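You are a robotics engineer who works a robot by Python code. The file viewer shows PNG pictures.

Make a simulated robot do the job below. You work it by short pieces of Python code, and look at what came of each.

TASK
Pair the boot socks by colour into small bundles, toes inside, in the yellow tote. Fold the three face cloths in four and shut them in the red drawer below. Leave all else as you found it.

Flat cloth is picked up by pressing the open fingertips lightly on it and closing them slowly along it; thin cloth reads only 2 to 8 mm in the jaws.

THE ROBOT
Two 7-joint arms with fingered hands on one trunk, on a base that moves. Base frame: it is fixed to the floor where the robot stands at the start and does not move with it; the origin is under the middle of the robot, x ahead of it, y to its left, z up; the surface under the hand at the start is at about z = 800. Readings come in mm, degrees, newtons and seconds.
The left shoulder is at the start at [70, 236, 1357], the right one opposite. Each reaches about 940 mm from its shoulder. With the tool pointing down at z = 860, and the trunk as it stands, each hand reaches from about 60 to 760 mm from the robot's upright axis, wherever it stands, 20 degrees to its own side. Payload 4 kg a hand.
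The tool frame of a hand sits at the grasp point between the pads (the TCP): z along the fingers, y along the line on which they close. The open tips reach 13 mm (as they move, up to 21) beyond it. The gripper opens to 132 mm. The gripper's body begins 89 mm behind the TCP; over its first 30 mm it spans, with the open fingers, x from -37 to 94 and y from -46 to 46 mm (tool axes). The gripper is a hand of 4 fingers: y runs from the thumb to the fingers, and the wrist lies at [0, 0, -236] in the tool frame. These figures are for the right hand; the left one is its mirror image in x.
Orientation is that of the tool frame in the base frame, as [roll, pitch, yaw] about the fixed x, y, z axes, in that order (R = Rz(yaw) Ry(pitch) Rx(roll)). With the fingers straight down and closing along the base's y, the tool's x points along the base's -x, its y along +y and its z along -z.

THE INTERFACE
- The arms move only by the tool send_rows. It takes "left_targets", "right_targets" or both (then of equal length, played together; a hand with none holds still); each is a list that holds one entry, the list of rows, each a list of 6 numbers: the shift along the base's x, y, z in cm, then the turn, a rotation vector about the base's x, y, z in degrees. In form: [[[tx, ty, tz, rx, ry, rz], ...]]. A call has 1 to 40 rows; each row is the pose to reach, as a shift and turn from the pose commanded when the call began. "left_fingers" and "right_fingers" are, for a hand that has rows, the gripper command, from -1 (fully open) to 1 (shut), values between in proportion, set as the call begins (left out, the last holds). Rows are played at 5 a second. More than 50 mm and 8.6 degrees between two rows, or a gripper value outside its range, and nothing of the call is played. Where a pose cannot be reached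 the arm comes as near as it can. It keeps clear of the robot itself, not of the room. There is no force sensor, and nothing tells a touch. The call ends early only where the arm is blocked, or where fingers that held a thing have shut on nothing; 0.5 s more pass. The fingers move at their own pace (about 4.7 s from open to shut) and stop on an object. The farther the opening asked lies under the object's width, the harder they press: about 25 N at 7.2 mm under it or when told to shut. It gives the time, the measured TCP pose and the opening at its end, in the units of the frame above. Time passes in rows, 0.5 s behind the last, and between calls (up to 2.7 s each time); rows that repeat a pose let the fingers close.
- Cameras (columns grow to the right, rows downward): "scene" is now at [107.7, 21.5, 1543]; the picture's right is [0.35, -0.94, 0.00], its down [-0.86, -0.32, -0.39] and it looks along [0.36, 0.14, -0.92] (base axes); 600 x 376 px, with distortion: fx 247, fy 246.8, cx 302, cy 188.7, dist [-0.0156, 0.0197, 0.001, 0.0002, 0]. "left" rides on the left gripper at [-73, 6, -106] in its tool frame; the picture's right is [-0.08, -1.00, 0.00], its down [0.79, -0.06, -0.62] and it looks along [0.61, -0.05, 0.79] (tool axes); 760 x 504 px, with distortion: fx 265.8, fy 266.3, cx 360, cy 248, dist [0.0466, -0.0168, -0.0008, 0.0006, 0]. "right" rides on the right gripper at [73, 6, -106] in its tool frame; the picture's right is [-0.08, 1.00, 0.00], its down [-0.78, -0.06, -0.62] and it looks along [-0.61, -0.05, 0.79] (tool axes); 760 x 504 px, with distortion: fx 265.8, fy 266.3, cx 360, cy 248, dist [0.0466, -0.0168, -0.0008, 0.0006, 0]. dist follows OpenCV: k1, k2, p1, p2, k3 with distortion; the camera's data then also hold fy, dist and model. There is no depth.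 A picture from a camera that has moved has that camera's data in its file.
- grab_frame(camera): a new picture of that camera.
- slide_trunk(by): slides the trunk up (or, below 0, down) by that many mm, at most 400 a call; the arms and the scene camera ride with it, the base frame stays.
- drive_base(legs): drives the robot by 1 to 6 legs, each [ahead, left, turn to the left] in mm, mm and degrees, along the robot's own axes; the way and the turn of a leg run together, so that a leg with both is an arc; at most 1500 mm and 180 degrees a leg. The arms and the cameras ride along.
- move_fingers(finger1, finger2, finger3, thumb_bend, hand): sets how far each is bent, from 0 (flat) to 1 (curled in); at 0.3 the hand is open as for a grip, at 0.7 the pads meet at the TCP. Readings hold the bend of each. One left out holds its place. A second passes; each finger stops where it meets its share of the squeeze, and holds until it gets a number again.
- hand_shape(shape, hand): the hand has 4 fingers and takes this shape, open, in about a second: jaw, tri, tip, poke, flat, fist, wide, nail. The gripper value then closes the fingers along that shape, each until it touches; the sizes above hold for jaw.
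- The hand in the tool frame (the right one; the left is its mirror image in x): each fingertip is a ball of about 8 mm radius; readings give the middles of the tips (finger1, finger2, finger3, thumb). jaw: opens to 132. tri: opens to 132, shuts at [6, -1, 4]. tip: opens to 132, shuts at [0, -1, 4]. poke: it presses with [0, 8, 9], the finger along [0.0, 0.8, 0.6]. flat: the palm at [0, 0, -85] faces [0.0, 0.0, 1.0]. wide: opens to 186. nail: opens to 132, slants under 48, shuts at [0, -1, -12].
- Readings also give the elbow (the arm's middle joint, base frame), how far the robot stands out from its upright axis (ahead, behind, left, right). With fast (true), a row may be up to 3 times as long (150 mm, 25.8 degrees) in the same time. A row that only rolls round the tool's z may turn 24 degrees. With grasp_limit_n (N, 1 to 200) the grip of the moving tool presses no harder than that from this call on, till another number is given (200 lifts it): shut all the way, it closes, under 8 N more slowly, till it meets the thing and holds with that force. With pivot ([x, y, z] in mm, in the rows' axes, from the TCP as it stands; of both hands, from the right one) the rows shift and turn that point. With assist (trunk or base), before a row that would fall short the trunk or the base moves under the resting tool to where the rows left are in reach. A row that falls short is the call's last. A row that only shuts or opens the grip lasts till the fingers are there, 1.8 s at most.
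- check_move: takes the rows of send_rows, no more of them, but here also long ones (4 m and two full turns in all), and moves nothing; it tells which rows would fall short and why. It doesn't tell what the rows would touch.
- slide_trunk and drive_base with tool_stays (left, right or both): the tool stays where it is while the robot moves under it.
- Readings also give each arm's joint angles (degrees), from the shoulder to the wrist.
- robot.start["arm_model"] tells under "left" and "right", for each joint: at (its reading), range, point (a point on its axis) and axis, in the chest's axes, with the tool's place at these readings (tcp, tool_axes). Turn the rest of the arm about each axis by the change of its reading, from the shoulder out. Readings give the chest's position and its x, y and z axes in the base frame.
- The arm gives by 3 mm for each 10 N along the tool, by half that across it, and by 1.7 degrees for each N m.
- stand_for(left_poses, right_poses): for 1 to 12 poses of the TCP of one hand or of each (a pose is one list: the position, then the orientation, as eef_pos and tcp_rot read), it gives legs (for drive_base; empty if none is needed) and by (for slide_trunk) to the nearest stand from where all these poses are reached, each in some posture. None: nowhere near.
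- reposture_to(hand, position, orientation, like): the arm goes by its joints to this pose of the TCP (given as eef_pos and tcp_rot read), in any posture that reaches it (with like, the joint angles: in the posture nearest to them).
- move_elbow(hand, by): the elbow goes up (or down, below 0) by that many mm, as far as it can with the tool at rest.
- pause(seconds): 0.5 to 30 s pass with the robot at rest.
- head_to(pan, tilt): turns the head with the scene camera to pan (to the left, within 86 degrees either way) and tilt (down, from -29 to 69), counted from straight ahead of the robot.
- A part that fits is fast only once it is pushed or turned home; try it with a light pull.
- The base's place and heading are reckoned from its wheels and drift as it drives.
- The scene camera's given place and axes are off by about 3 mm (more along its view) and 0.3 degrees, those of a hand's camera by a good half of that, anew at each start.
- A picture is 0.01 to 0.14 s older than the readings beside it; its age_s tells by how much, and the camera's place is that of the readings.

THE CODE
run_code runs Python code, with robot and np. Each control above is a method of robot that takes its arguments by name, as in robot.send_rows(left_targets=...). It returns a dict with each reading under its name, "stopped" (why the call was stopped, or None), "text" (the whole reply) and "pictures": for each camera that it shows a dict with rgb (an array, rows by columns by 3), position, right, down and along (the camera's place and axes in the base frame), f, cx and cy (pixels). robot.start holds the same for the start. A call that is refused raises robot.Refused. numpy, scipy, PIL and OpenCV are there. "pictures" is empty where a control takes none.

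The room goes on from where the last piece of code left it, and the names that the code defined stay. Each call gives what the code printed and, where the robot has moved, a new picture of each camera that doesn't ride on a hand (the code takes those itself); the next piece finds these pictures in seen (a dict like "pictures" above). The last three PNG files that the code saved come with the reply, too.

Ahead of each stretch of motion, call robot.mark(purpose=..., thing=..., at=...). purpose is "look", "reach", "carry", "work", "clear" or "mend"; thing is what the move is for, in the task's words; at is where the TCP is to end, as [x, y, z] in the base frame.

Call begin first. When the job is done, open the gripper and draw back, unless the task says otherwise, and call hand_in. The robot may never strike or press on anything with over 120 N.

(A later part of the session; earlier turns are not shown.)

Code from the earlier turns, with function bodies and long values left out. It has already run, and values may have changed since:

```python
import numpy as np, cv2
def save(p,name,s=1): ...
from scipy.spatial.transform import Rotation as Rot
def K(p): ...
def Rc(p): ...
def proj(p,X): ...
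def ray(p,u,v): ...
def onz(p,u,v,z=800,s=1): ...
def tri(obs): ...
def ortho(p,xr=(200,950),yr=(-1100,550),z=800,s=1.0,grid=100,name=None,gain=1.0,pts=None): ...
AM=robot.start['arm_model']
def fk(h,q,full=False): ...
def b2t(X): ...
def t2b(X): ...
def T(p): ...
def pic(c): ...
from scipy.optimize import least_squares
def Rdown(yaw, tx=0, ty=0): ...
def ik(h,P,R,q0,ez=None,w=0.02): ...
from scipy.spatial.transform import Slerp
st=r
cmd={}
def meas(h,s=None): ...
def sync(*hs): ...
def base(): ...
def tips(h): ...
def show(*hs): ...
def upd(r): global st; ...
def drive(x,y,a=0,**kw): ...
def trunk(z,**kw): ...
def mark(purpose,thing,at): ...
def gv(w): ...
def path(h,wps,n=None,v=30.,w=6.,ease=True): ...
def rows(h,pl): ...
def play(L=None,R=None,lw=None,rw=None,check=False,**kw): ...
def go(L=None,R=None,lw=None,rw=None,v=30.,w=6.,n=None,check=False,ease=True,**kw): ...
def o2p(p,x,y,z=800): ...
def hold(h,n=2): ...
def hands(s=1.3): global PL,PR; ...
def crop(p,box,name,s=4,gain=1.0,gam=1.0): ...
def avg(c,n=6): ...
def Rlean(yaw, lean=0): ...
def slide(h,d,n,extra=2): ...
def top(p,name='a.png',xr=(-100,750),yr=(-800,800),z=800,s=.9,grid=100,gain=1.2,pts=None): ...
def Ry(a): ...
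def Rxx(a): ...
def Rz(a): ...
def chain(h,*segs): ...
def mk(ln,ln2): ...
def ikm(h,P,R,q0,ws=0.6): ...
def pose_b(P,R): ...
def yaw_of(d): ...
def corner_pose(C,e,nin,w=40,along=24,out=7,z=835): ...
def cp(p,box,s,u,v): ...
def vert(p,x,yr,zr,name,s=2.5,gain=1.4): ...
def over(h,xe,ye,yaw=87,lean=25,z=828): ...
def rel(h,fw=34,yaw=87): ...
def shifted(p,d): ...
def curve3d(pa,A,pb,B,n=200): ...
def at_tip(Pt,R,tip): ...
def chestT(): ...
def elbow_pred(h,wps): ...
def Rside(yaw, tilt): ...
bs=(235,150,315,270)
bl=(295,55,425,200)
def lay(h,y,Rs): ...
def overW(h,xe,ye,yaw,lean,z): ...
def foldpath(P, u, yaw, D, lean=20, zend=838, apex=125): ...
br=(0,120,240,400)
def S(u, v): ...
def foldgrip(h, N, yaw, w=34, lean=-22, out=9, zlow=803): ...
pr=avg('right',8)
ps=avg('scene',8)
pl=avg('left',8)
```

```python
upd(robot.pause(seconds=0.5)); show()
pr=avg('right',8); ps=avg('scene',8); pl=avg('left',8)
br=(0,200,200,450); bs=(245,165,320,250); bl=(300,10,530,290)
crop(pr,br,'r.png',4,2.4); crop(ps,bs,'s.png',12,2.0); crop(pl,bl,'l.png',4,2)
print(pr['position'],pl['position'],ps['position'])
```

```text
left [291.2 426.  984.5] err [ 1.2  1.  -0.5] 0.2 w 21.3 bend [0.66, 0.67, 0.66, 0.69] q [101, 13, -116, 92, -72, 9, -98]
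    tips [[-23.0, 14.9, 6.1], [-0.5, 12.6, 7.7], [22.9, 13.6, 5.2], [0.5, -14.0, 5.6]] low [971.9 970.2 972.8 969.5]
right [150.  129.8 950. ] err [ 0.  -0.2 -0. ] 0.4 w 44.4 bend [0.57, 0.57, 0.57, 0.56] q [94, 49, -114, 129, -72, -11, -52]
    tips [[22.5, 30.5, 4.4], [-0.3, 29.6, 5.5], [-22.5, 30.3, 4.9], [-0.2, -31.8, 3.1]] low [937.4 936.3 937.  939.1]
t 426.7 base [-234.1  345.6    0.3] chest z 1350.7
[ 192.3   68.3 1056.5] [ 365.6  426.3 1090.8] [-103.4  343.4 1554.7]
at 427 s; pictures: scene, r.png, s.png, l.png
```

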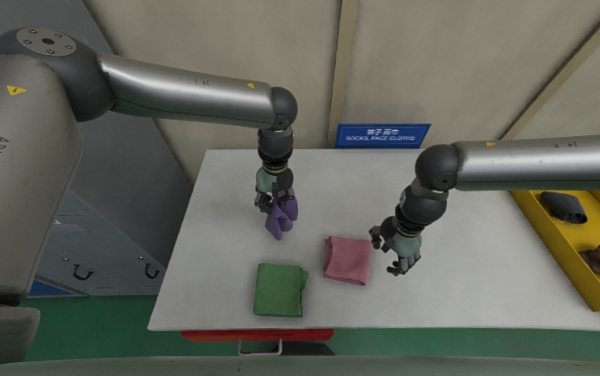

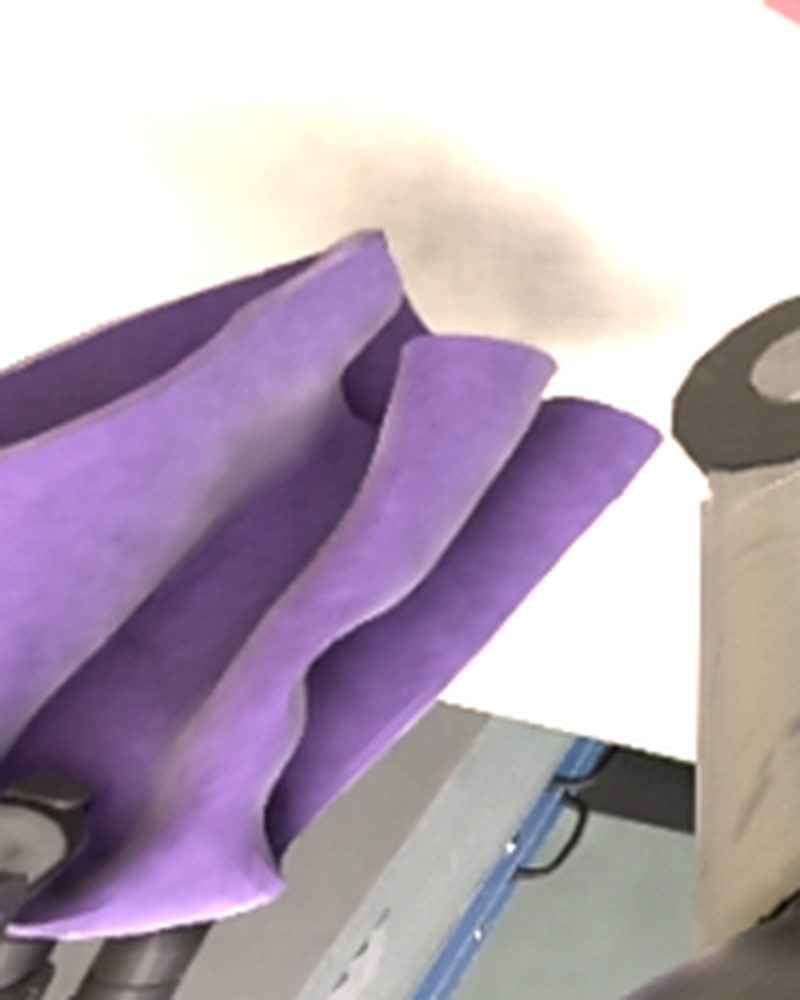

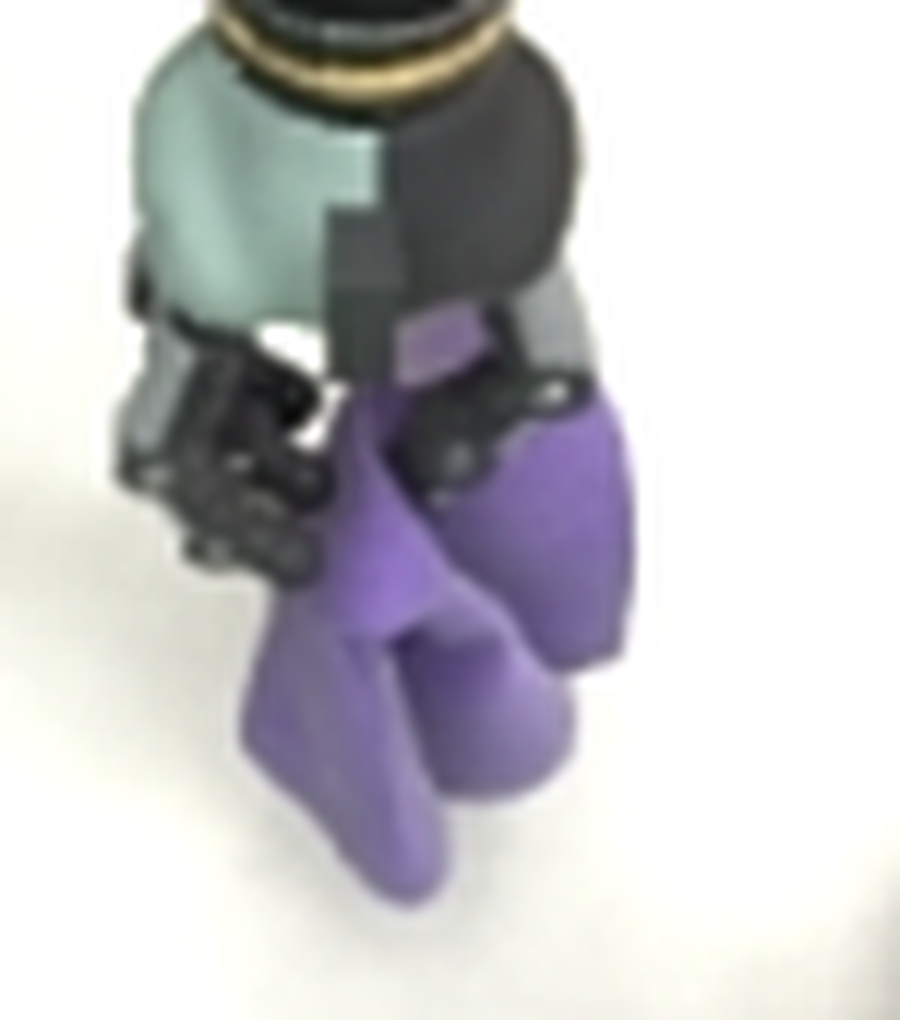

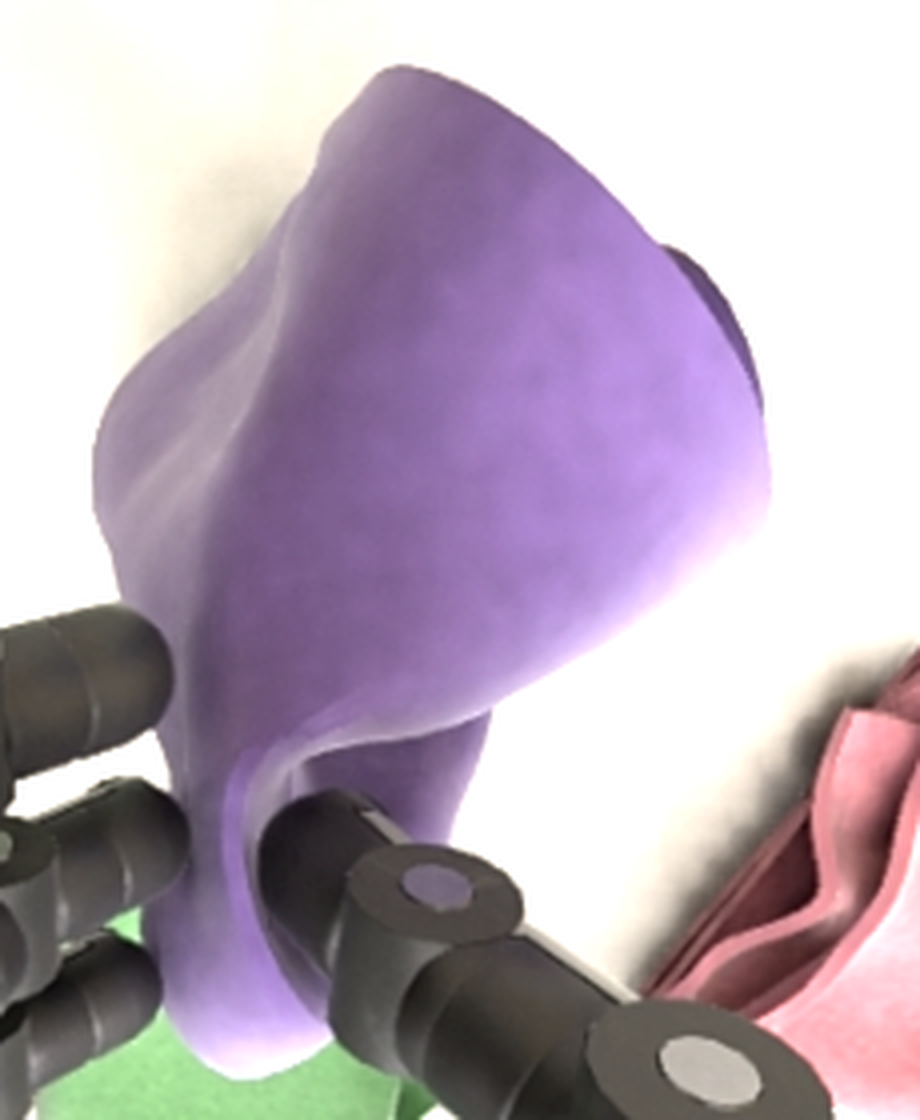

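```python
print(tri([cp(pr,br,4,380,232),cp(ps,bs,12,620,655)]),tri([cp(pr,br,4,660,436),cp(ps,bs,12,410,900)]))
def test(h,seq,bx,by,cz=1348):
    c=np.array([bx+4,by,cz]); q=np.array(st[h+'_joint angles'],float)
    for name,P,R in seq:
        q,err,el=ikm(h,np.asarray(P,float)-c,R,q); print(' ',h,name,q.round(),round(err,1),(el+c).round())
for bx,by in [(-480,450)]:
    print(bx,by)
    test('right',[('pre',(-110,440,800),Rlean(90,-35)),('handle',(-50,478,700),Rlean(90,-50)),('half',(-160,478,700),Rlean(90,-50)),('pulled',(-270,478,700),Rlean(90,-50)),
                  ('pink',(185,150,822),Rlean(165,-19)),('over',(-115,600,930),Rlean(180,-10)),('touch',(-115,610,810),Rlean(180,-20)),('laid',(-115,520,690),Rlean(180,-30))],bx,by)
    test('left',[('over',(-115,340,930),Rlean(0,-10)),('touch',(-115,330,810),Rlean(0,-20)),('laid',(-115,420,690),Rlean(0,-30)),('green',(110,470,824),Rlean(0,-19))],bx,by)
```

```text
(array([309.4, 364.3, 853.4]), [3.6, 3.6]) (array([238.3, 417.1, 848.9]), [3.8, 3.8])
-480 450
  right pre [ 41.  21. -98. 109. -47. -86. -35.] 0.0 [-192.  119. 1091.]
  right handle [  35.    6. -124.   72.   49.  -69. -102.] 0.0 [-225.  205. 1052.]
  right half [  -4.    5.  -84.   74.   70.  -31. -155.] 0.0 [-432.  213. 1000.]
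  right pulled [ -23.    3.  -75.   74.   70.  -13. -161.] 0.0 [-536.  226. 1024.]
  right pink [  75.   29. -116.   41.  -46.   30. -141.] 0.0 [-104.   72. 1255.]
  right over [  89.   -7. -109.   98.  -62.   -6.  -77.] 0.0 [ -67.  283. 1331.]
  right touch [  66.    1. -109.   88.  -49.  -20. -101.] 0.0 [ -94.  236. 1200.]
  right laid [  55.   16. -119.   82.  -19.  -12. -125.] 0.0 [-136.  146. 1142.]
  left over [  90.   -0. -111.  105.  -60.   -7.  -76.] 0.0 [ -62.  652. 1340.]
  left touch [  76.    3. -122.   96.  -38.  -16.  -94.] 0.0 [ -74.  677. 1251.]
  left laid [  57.   21. -122.   85.  -16.  -11. -127.] 0.0 [-137.  784. 1154.]
  left green [  80.   13. -119.   65.  -41.   14. -122.] 0.0 [ -72.  734. 1273.]
at 427 s; pictures: none, as the robot has not moved
```

```python
def track(h,seq,bx,by,cz=1348,q=None,verbose=True):
    c=np.array([bx+4,by,cz]); q=np.array(st[h+'_joint angles'],float) if q is None else q
    cc,A=chestT(); P0,R0=meas(h); P0=A.T@(P0-cc)+c; R0=A.T@R0
    lo,hi=np.array(AM[h]['range']).T
    for name,P,R in seq:
        P=np.asarray(P,float); sl=Slerp([0,1],Rot.from_matrix([R0,R])); worst=0
        for t in np.linspace(0,1,7)[1:]:
            q0=q.copy()
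            def f(x):
                p,r=fk(h,x); m=np.minimum(x-lo,hi-x)
                return list(p-(P0+(P-P0)*t-c))+list(200*Rot.from_matrix(r@sl(t).as_matrix().T).as_rotvec())+list(0.02*np.maximum(0,15-m))+list(0.02*(x-q0))
            s=least_squares(f,np.clip(q0,lo+.5,hi-.5),bounds=(lo,hi)); q=s.x; worst=max(worst,np.linalg.norm(s.fun[:6]))
        if verbose: print('  ',name,q.round(),round(worst,1),(fk(h,q,True)[2][3]+c).round())
        P0,R0=P,R
    return q
for bx,by,cz,ln in [(-480,460,1348,-35),(-480,520,1348,-35),(-480,520,1280,-35),(-540,520,1280,-45)]:
    print(bx,by,cz,ln)
    track('right',[('pre',(-120,460,790),Rlean(90,ln)),('handle',(-50,478,700),Rlean(90,ln)),('half',(-160,478,700),Rlean(90,ln)),('pulled',(-270,478,700),Rlean(90,ln))],bx,by,cz)
```

```text
-480 460 1348 -35
   pre [  63.   -5. -127.  101.  -84.  -65.   35.] 0.0 [-111.  279. 1175.]
   handle [  63.   -8. -139.   80.  -44.  -54.    3.] 0.0 [-115.  293. 1173.]
   half [  50.   -4. -131.   87.  -57.  -73.    7.] 0.0 [-156.  273. 1114.]
   pulled [  33.   -1. -123.   89.  -64.  -91.    8.] 0.0 [-232.  254. 1049.]
-480 520 1348 -35
   pre [  51.   19. -112.  111.  -68.  -81.   -1.] 0.0 [-152.  196. 1129.]
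   handle [  63.    5. -137.   88.  -33.  -60.  -12.] 0.0 [-110.  275. 1169.]
   half [  53.    8. -134.   97.  -36.  -77.  -11.] 0.0 [-146.  260. 1120.]
   pulled [  41.    7. -134.  100.  -36.  -91.  -10.] 0.0 [-197.  263. 1072.]
-480 520 1280 -35
   pre [  83.  -13. -140.  121.  -84.  -53.   61.] 0.0 [ -81.  383. 1215.]
   handle [  76.   -3. -141.  100.  -52.  -56.   16.] 0.0 [ -80.  321. 1171.]
   half [  64.  -12. -142.  105.  -84.  -64.   52.] 0.0 [-117.  373. 1111.]
   pulled [  61.  -20. -147.  111.  -84.  -59.   64.] 36.2 [-140.  416. 1102.]
-540 520 1280 -45
   pre [ 46.  25. -96. 115. -75. -91. -10.] 0.1 [-233.  167. 1050.]
   handle [  70.    5. -136.   93.  -39.  -67.   -6.] 0.0 [-149.  278. 1142.]
   half [  56.   11. -127.  103.  -47.  -86.   -7.] 0.0 [-191.  244. 1073.]
   pulled [  43.   12. -126.  108.  -45. -103.  -10.] 0.0 [-248.  235. 1015.]
at 427 s; pictures: none, as the robot has not moved
```

```python
mark('carry','purple face cloth',(50,570,985))
drive(-472,490,0)
show()
ps=avg('scene',8); pr=avg('right',8); pl=avg('left',4)
save(ps,'s.png',2); save(pr,'r.png',1.5); save(pl,'l.png',1.5)
```

```text
left [ 51.2 570.  985.5] err [0. 0. 0.] 0.0 w 21.3 bend [0.66, 0.67, 0.66, 0.69] q [101, 13, -116, 92, -72, 9, -98]
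    tips [[-23.0, 14.9, 6.1], [-0.5, 12.6, 7.7], [22.9, 13.6, 5.2], [0.5, -14.0, 5.6]] low [973.1 971.2 973.6 970.5]
right [-91.2 274.6 950.3] err [0. 0. 0.] 0.0 w 44.4 bend [0.57, 0.57, 0.57, 0.56] q [94, 49, -114, 129, -72, -11, -52]
    tips [[22.5, 30.5, 4.4], [-0.3, 29.6, 5.5], [-22.5, 30.3, 4.9], [-0.2, -31.8, 3.1]] low [937.7 936.6 937.3 939.4]
t 429.1 base [-475.9  493.3    0.1] chest z 1350.8
at 430 s; pictures: scene, s.png, r.png, l.png
```

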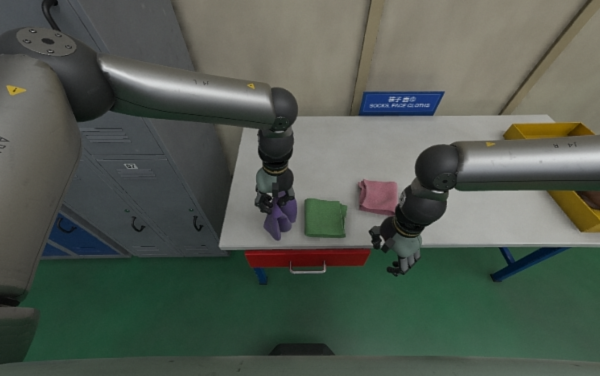

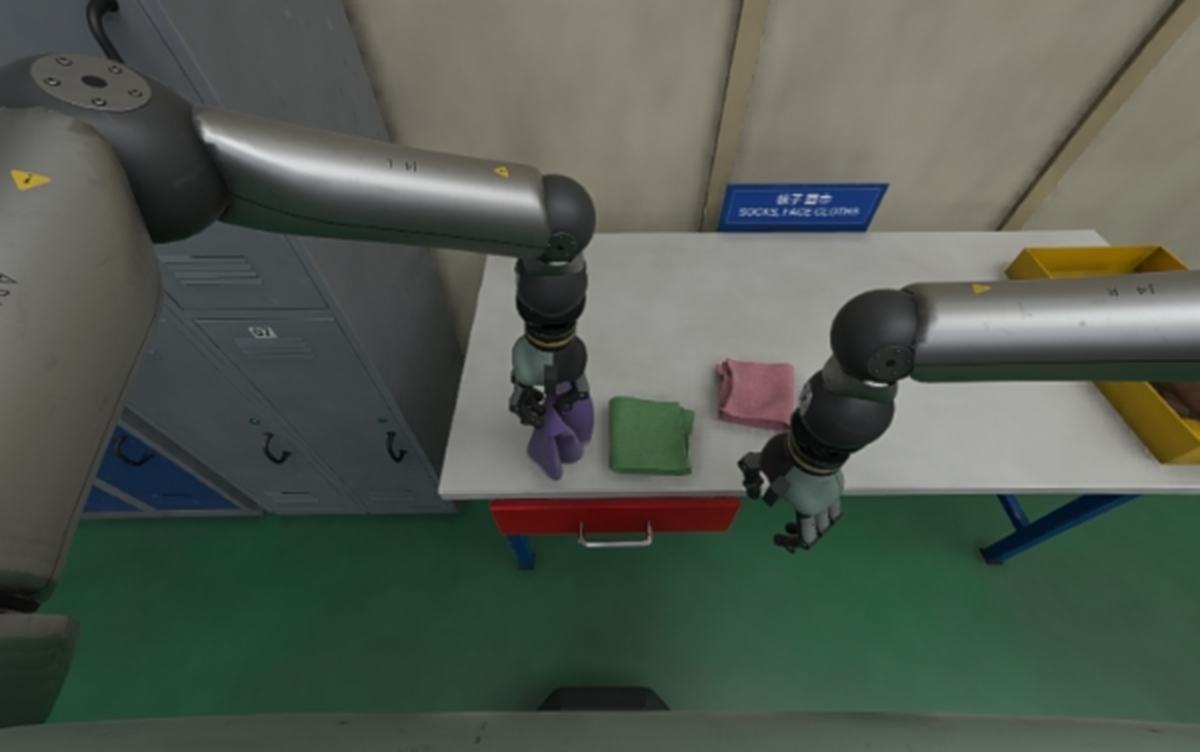

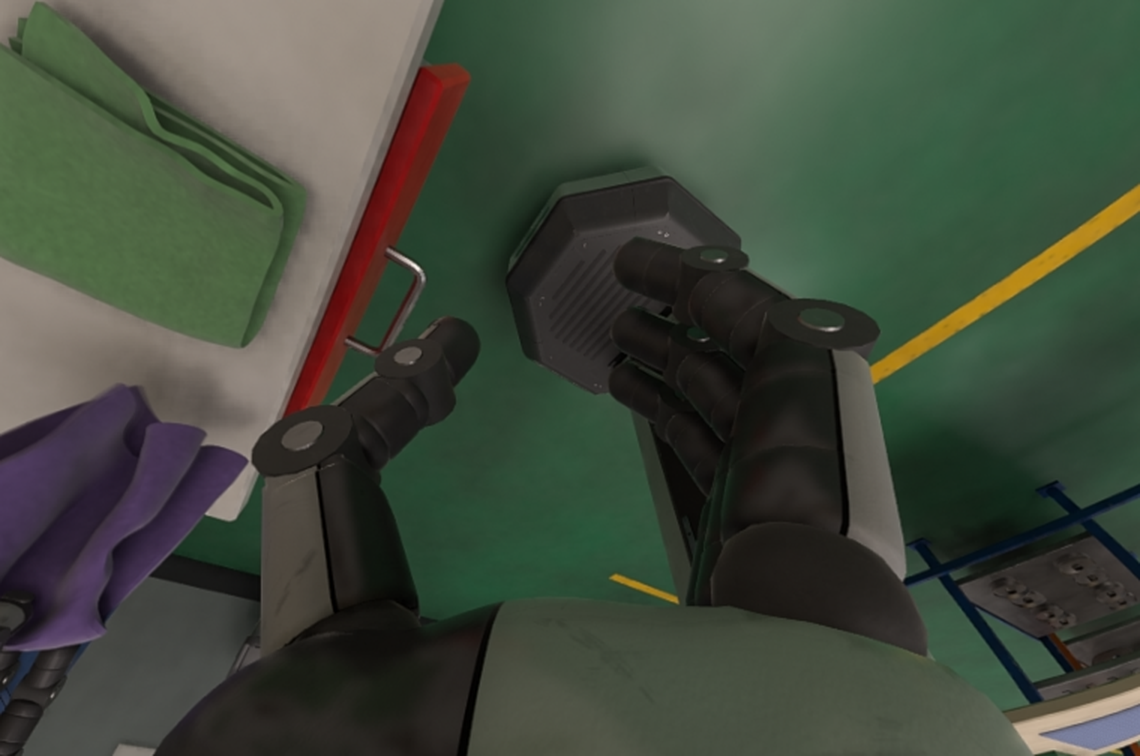

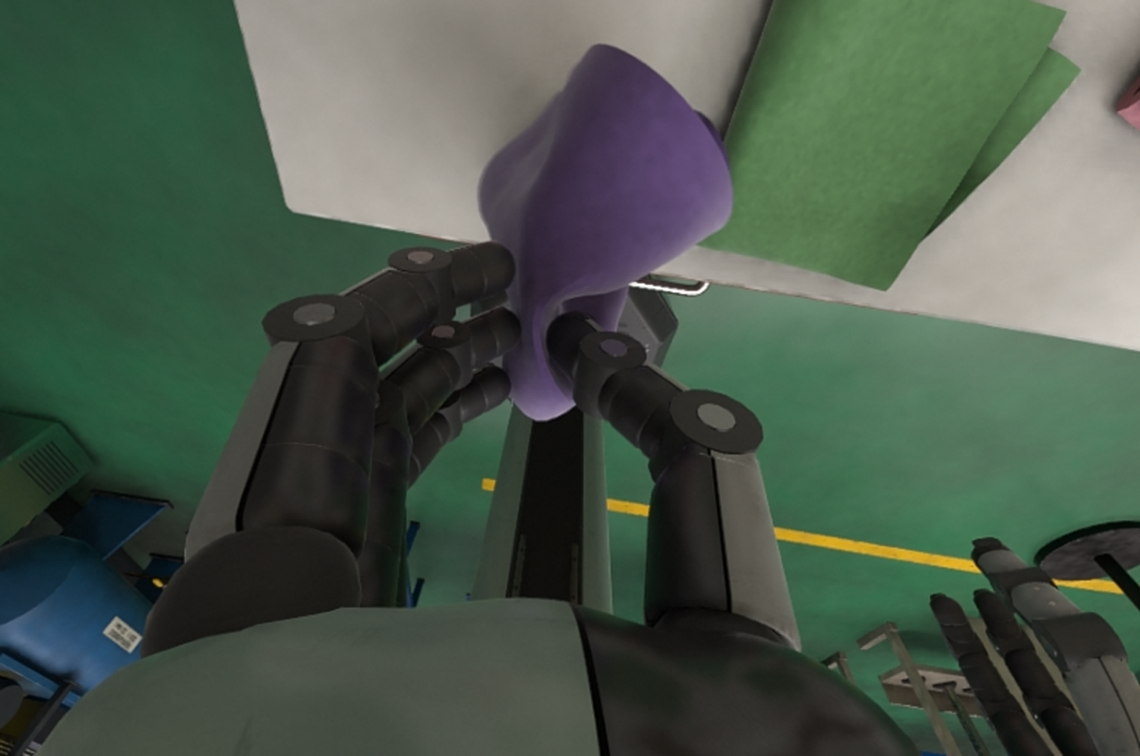

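```python
bs=(235,235,385,290); br=(170,30,330,290)
crop(ps,bs,'s.png',9,1.4); crop(pr,br,'r.png',4.5,1.6); psD=ps; prD=pr
```

```text
at 430 s; pictures: s.png, r.png
```

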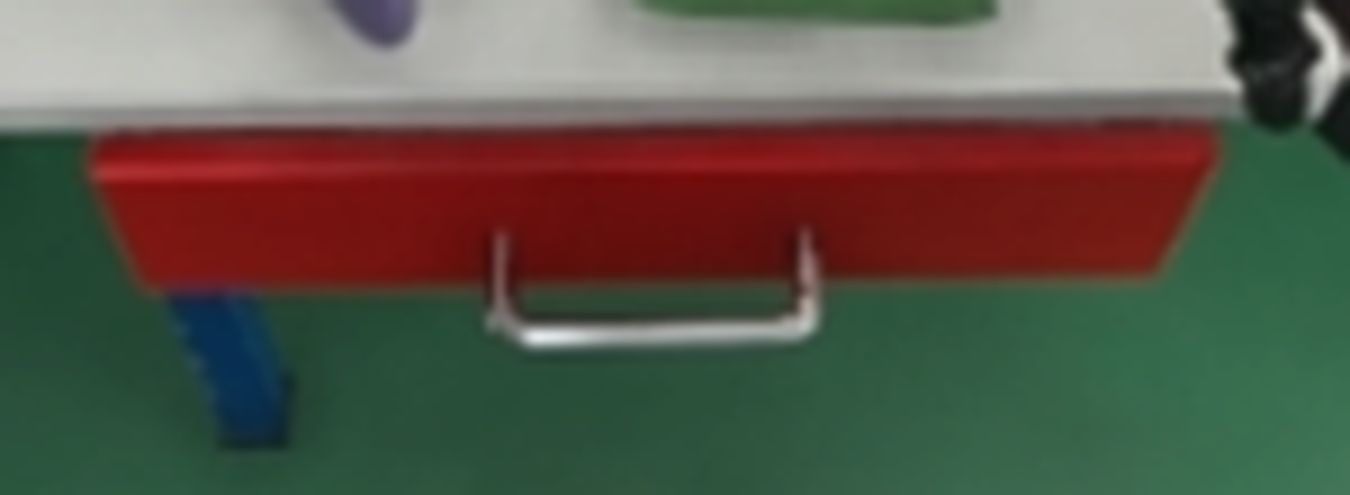

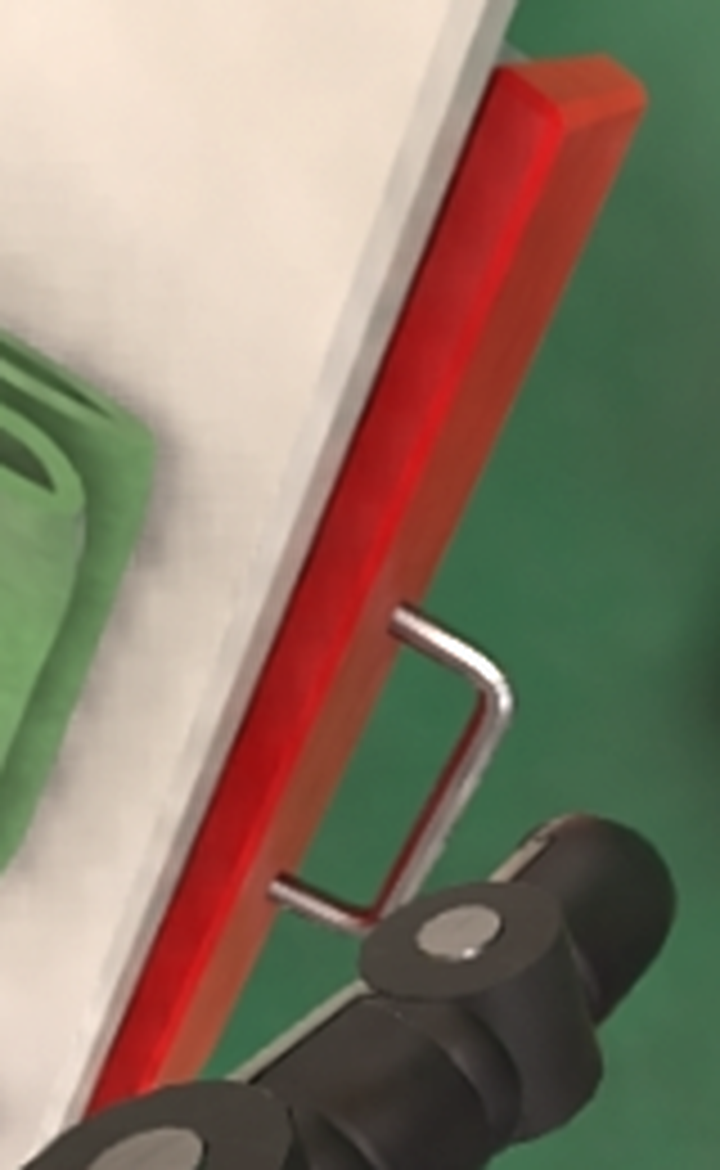

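```python
def T2(a,b): return tri([cp(ps,bs,9,*a),cp(pr,br,4.5,*b)])
print('R post',T2((803,236),(395,618)),'L post',T2((501,240),(275,886)))
print('R corner',T2((810,328),(510,688)),'L corner',T2((499,336),(375,937)))
print('front top R',T2((1222,160),(565,118)),'front bottom R',T2((1158,275),(648,98)))
print('table edge',onz(*cp(ps,bs,9,600,97),800),onz(*cp(pr,br,4.5,330,360),800), 'front top L',onz(*cp(ps,bs,9,88,172),765))
```

```text
R post (array([ -9.8, 410.9, 700.8]), [2.9, 2.9]) L post (array([-11.3, 530.6, 699.1]), [3.5, 3.5])
R corner (array([-47.5, 410.1, 703.6]), [3.1, 3.1]) L corner (array([-49.1, 530.4, 700.2]), [2.7, 2.7])
front top R (array([ -7.6, 259.5, 770.7]), [2.3, 2.3]) front bottom R (array([ -8.7, 261.2, 657.5]), [2.4, 2.4])
table edge [  6.4 492.2 800. ] [  6.6 313.2 800. ] front top L [ -7.4 683.7 765. ]
at 430 s; pictures: none, as the robot has not moved
```

```python
Rh=Rlean(90,-42); zh=Rh[:,2]; Hc=np.array([-48.5,470,702.])
Ph=Hc+zh*7
W=[([-125,380,870],Rlean(108,-20)),(Ph-zh*90,Rh),(Ph-zh*42,Rh)]
ok=go(None,W+[(Ph,Rh),(Ph+np.array([-225,0,0]),Rh)],v=35,check=True)
if ok:
    mark('reach','red drawer',Ph)
    go(None,W,rw=28,v=28)
    show()
pr=avg('right',6); ps=avg('scene',3); save(pr,'r.png',1.5)
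```

```text
every row is in reach
NOTE ["right joints allow a turn about the tool's z of: [360.0, -200.0]"]
left [ 52.2 571.1 984.5] err [ 1.1  1.1 -1. ] 0.2 w 21.3 bend [0.66, 0.67, 0.66, 0.69] q [101, 13, -116, 92, -72, 9, -98]
    tips [[-23.0, 14.9, 6.1], [-0.5, 12.6, 7.7], [22.9, 13.6, 5.2], [0.5, -14.0, 5.6]] low [972.  970.2 972.7 969.5]
right [-70.7 470.9 727.8] err [ 1.2  0.9 -0.2] 0.1 w 28.3 bend [0.62, 0.62, 0.62, 0.62] q [60, -1, -136, 91, -49, -72, 5]
    tips [[22.1, 22.1, 5.2], [-0.3, 22.2, 4.9], [-23.1, 21.7, 5.1], [-0.8, -22.9, 3.1]] low [701.1 701.3 701.5 732.9]
t 435.8 base [-475.9  493.3    0.1] chest z 1351.3
at 436 s; pictures: scene, r.png
```

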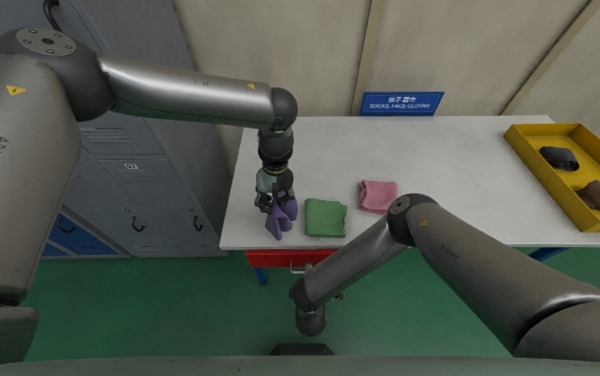

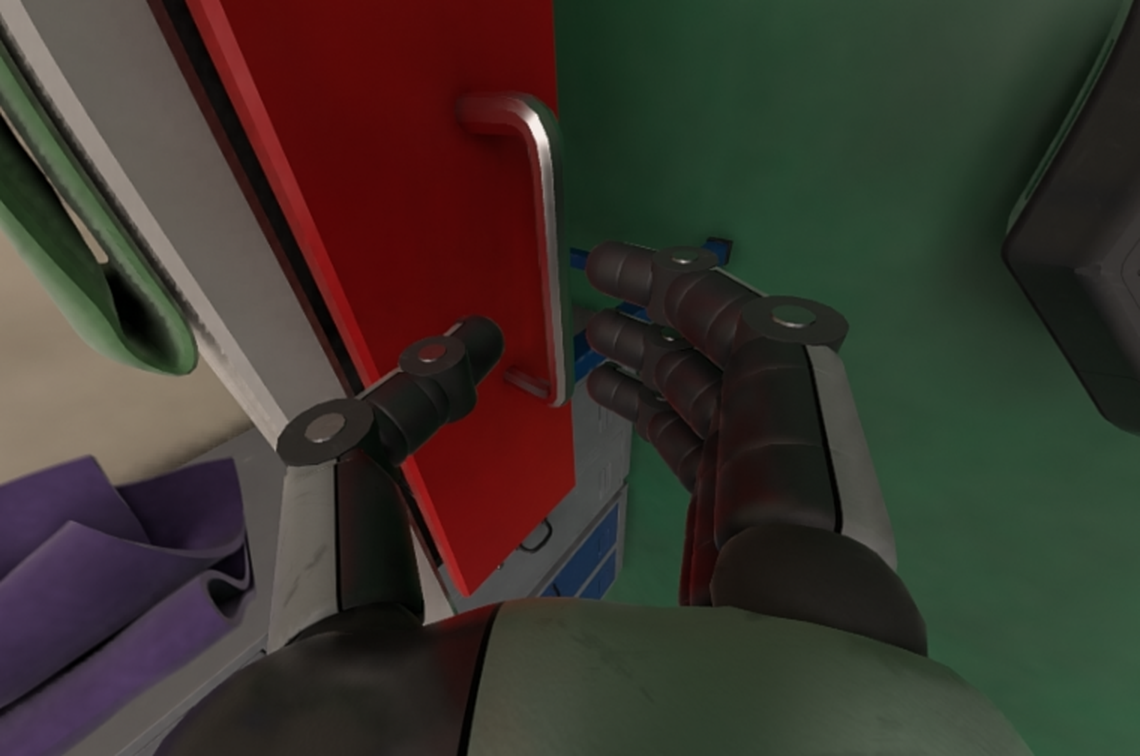

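```python
def T3(a,b): return tri([(pr,a[0],a[1],1.5),cp(prD,br,4.5,*b)])
print('R post',T3((466,112),(395,618)),'L post',T3((509,376),(275,886)))
print('R corner',T3((545,108),(510,688)),'L corner',T3((563,403),(375,937)))
P,R=meas('right')
for dz in (30,35,40):
    print(dz,proj(pr,np.array([P+R@np.array([0,0,dz]),P+R@np.array([0,5,dz])]))*1.5)
print(proj(pr,np.array([[-48.5,y,702] for y in (430,470,510)]))*1.5)
```

```text
R post (array([-12.1, 411.2, 696.2]), [0.6, 0.6]) L post (array([-14.3, 528.7, 697.9]), [0.5, 0.5])
R corner (array([-50.6, 410.2, 697.9]), [1.2, 1.2]) L corner (array([-51.1, 529.4, 697.3]), [1.3, 1.3])
30 [[541.  305.1]
 [553.9 304.1]]
35 [[540.9 298.9]
 [553.6 298. ]]
40 [[540.9 293. ]
 [553.2 292.1]]
[[533.9 187.2]
 [542.9 297.8]
 [549.4 377.3]]
at 436 s; pictures: none, as the robot has not moved
```

```python
Hc=np.array([-51.3,470,697.3]); Ph=Hc+zh*6
go(None,[(Ph-zh*20,Rh),(Ph,Rh)],v=12)
pr=avg('right',2); save(pr,'a.png',1.5)
play(None,hold('right',5),rw=0,grasp_limit_n=200)
show(); pr=avg('right',3); save(pr,'r.png',1.5)
```

```text
NOTE ["right joints allow a turn about the tool's z of: [350.0, -180.0]"]
NOTE ["right joints allow a turn about the tool's z of: [350.0, -180.0]"]
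left [ 53.4 570.9 984.5] err [ 2.2  1.  -1. ] 0.2 w 21.3 bend [0.66, 0.67, 0.66, 0.69] q [101, 13, -116, 92, -72, 9, -97]
    tips [[-23.0, 14.9, 6.1], [-0.5, 12.6, 7.7], [22.9, 13.6, 5.2], [0.5, -14.0, 5.6]] low [972.  970.2 972.7 969.5]
right [-41.  470.3 690.1] err [ 6.3  0.3 -2.7] 0.2 w 0.0 bend [0.72, 0.72, 0.72, 0.7] q [60, -4, -142, 82, -35, -66, -3]
    tips [[22.4, 3.5, 4.4], [0.0, 4.8, 3.9], [-22.9, 3.0, 3.2], [-0.4, -7.0, 1.4]] low [676.5 676.  677.7 685.8]
t 441.6 base [-475.8  493.3    0.1] chest z 1351.1
at 442 s; pictures: scene, a.png, r.png
```

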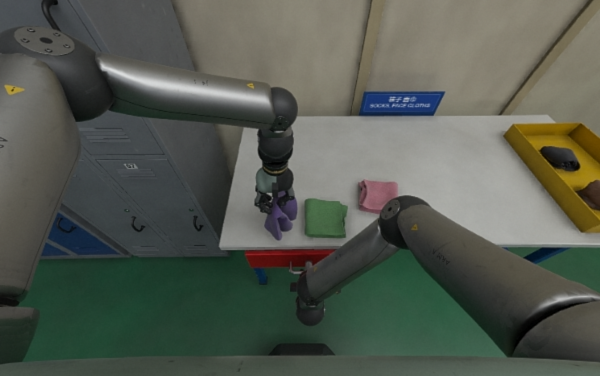

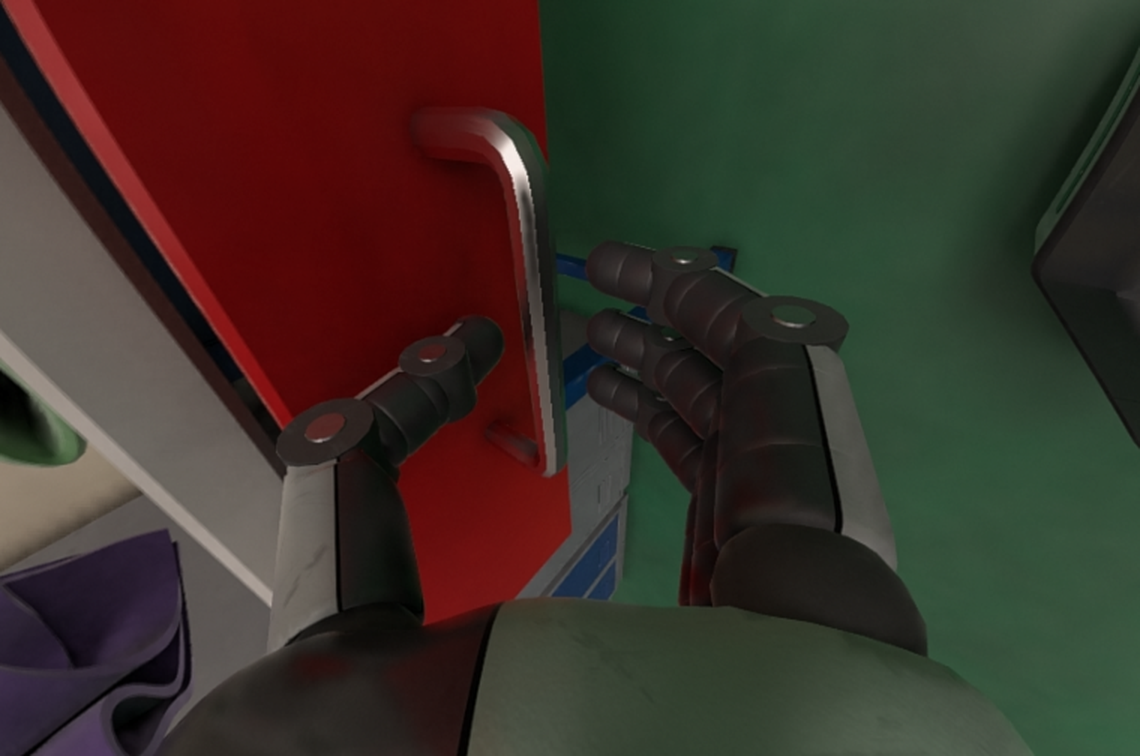

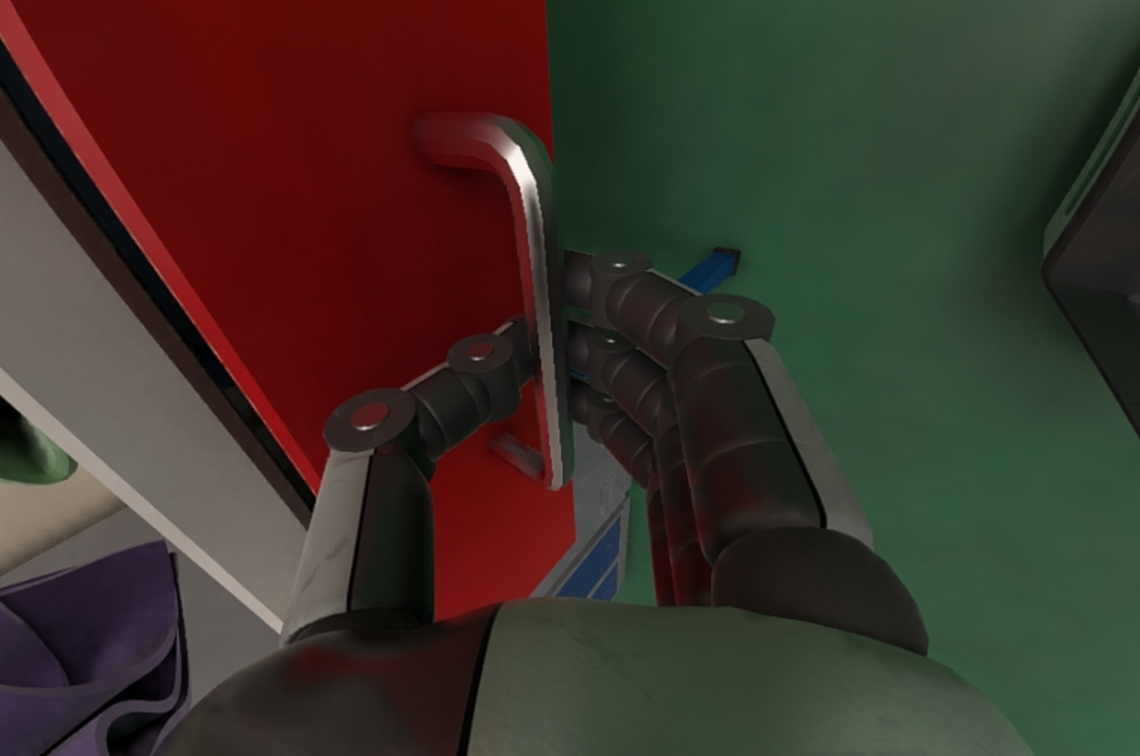

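```python
P=cmd['right'][0].copy(); P[2]=690.5; Pull0=meas('right')[0].copy()
d=np.cumsum([2,3,4,5,7,10,13,15,15,15,15,12,8])
mark('work','red drawer',P+np.array([-225,0,0]))
play(None,[(P-np.array([x,0,0]),Rh) for x in d])
show(); pr=avg('right',3); save(pr,'r.png',1.5); ps=avg('scene',4); crop(ps,(200,170,420,350),'s.png',5,1.4)
```

```text
NOTE ["right joints allow a turn about the tool's z of: [350.0, -210.0]"]
left [ 52.7 570.5 984.3] err [ 1.5  0.5 -1.2] 0.2 w 21.3 bend [0.66, 0.67, 0.66, 0.69] q [101, 13, -116, 92, -72, 9, -97]
    tips [[-23.0, 14.9, 6.1], [-0.5, 12.6, 7.7], [22.9, 13.6, 5.2], [0.5, -14.0, 5.6]] low [971.8 970.  972.5 969.3]
right [-163.1  468.7  689.3] err [ 8.2 -1.3 -1.2] 0.4 w 0.0 bend [0.73, 0.72, 0.73, 0.7] q [48, 0, -138, 89, -37, -84, -6]
    tips [[22.6, 2.4, 3.9], [0.2, 2.3, 4.4], [-23.2, 1.2, 2.6], [0.2, -7.0, 2.8]] low [676.8 676.5 678.5 683.9]
t 444.6 base [-475.9  493.3    0.1] chest z 1350.9
at 445 s; pictures: scene, r.png, s.png
```

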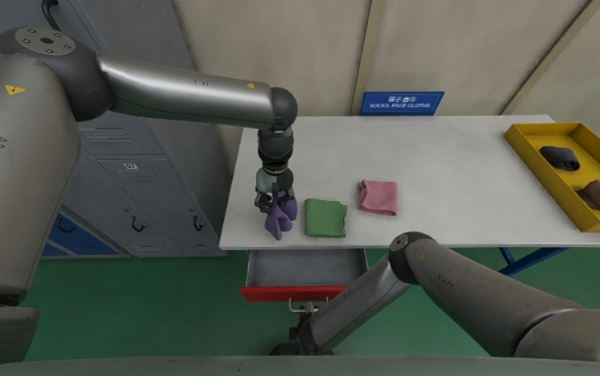

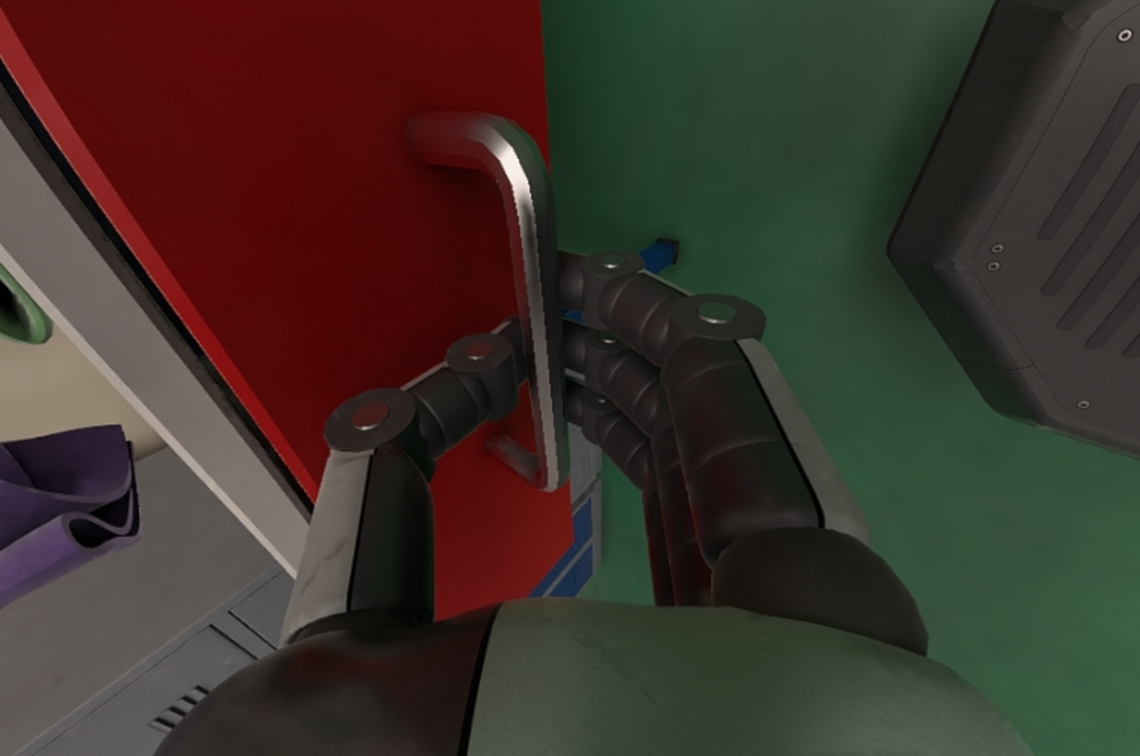

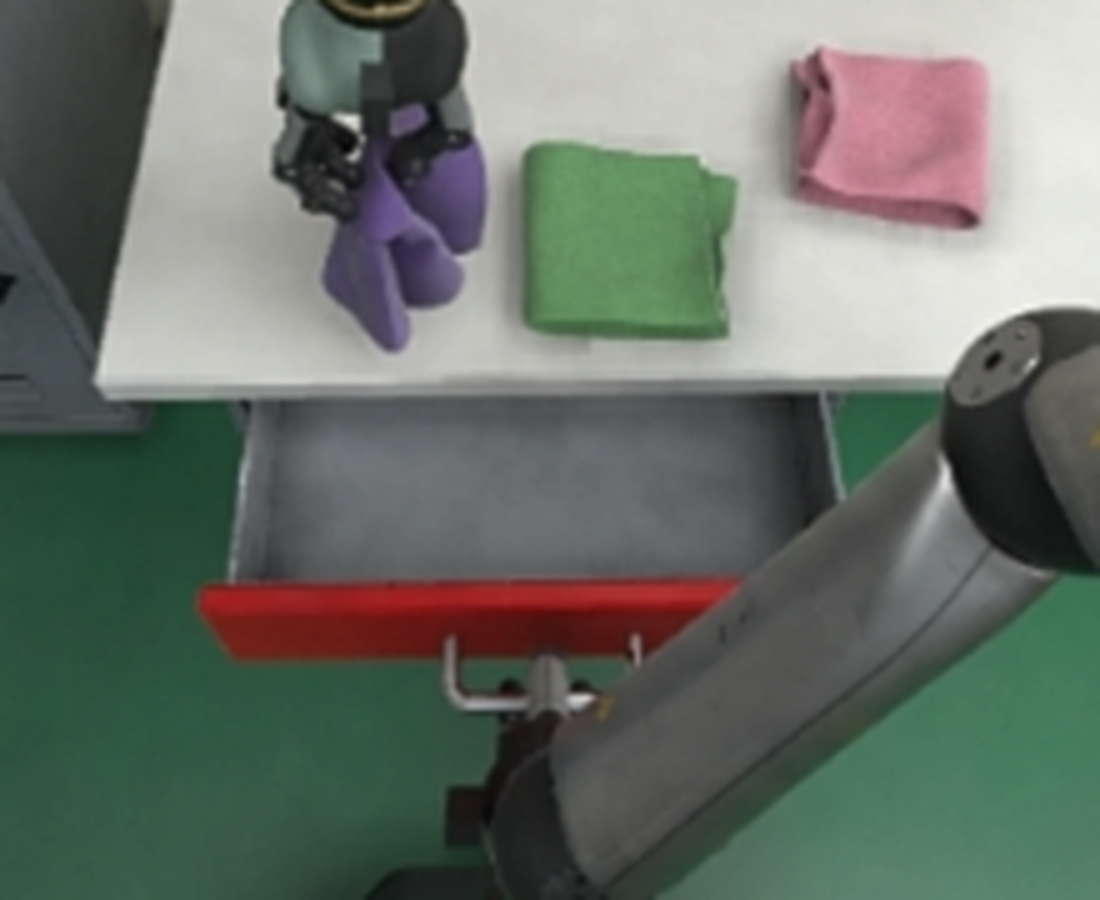

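```python
P=cmd['right'][0].copy()
d=np.cumsum([6,12,15,15,15,14,12,10,8,6,5])
rows_=[(P-np.array([x,0,0]),Rh) for x in d]
if play(None,rows_,check=True):
    play(None,rows_)
show(); pr=avg('right',3); save(pr,'r.png',1.5); ps=avg('scene',6); crop(ps,(200,170,420,370),'s.png',5,1.4)
print(Pull0-meas('right')[0])
```

```text
every row is in reach
NOTE ["right joints allow a turn about the tool's z of: [200.0, -200.0]"]
left [ 52.6 570.4 984.3] err [ 1.4  0.5 -1.2] 0.2 w 21.3 bend [0.66, 0.67, 0.66, 0.69] q [101, 13, -116, 92, -72, 9, -98]
    tips [[-23.0, 14.9, 6.1], [-0.5, 12.6, 7.7], [22.9, 13.6, 5.2], [0.5, -14.0, 5.6]] low [971.8 970.  972.5 969.3]
right [-280.7  467.9  689.1] err [ 8.6 -2.1 -1.4] 0.5 w 0.0 bend [0.73, 0.71, 0.73, 0.7] q [35, 0, -139, 90, -36, -98, -5]
    tips [[23.7, 1.3, 3.6], [-0.5, 5.5, 5.4], [-23.4, 0.7, 3.0], [0.2, -7.0, 2.8]] low [677.6 673.4 678.3 683.8]
t 447.3 base [-475.9  493.3    0.1] chest z 1350.8
[239.7   2.5   1. ]
at 447 s; pictures: scene, r.png, s.png
```

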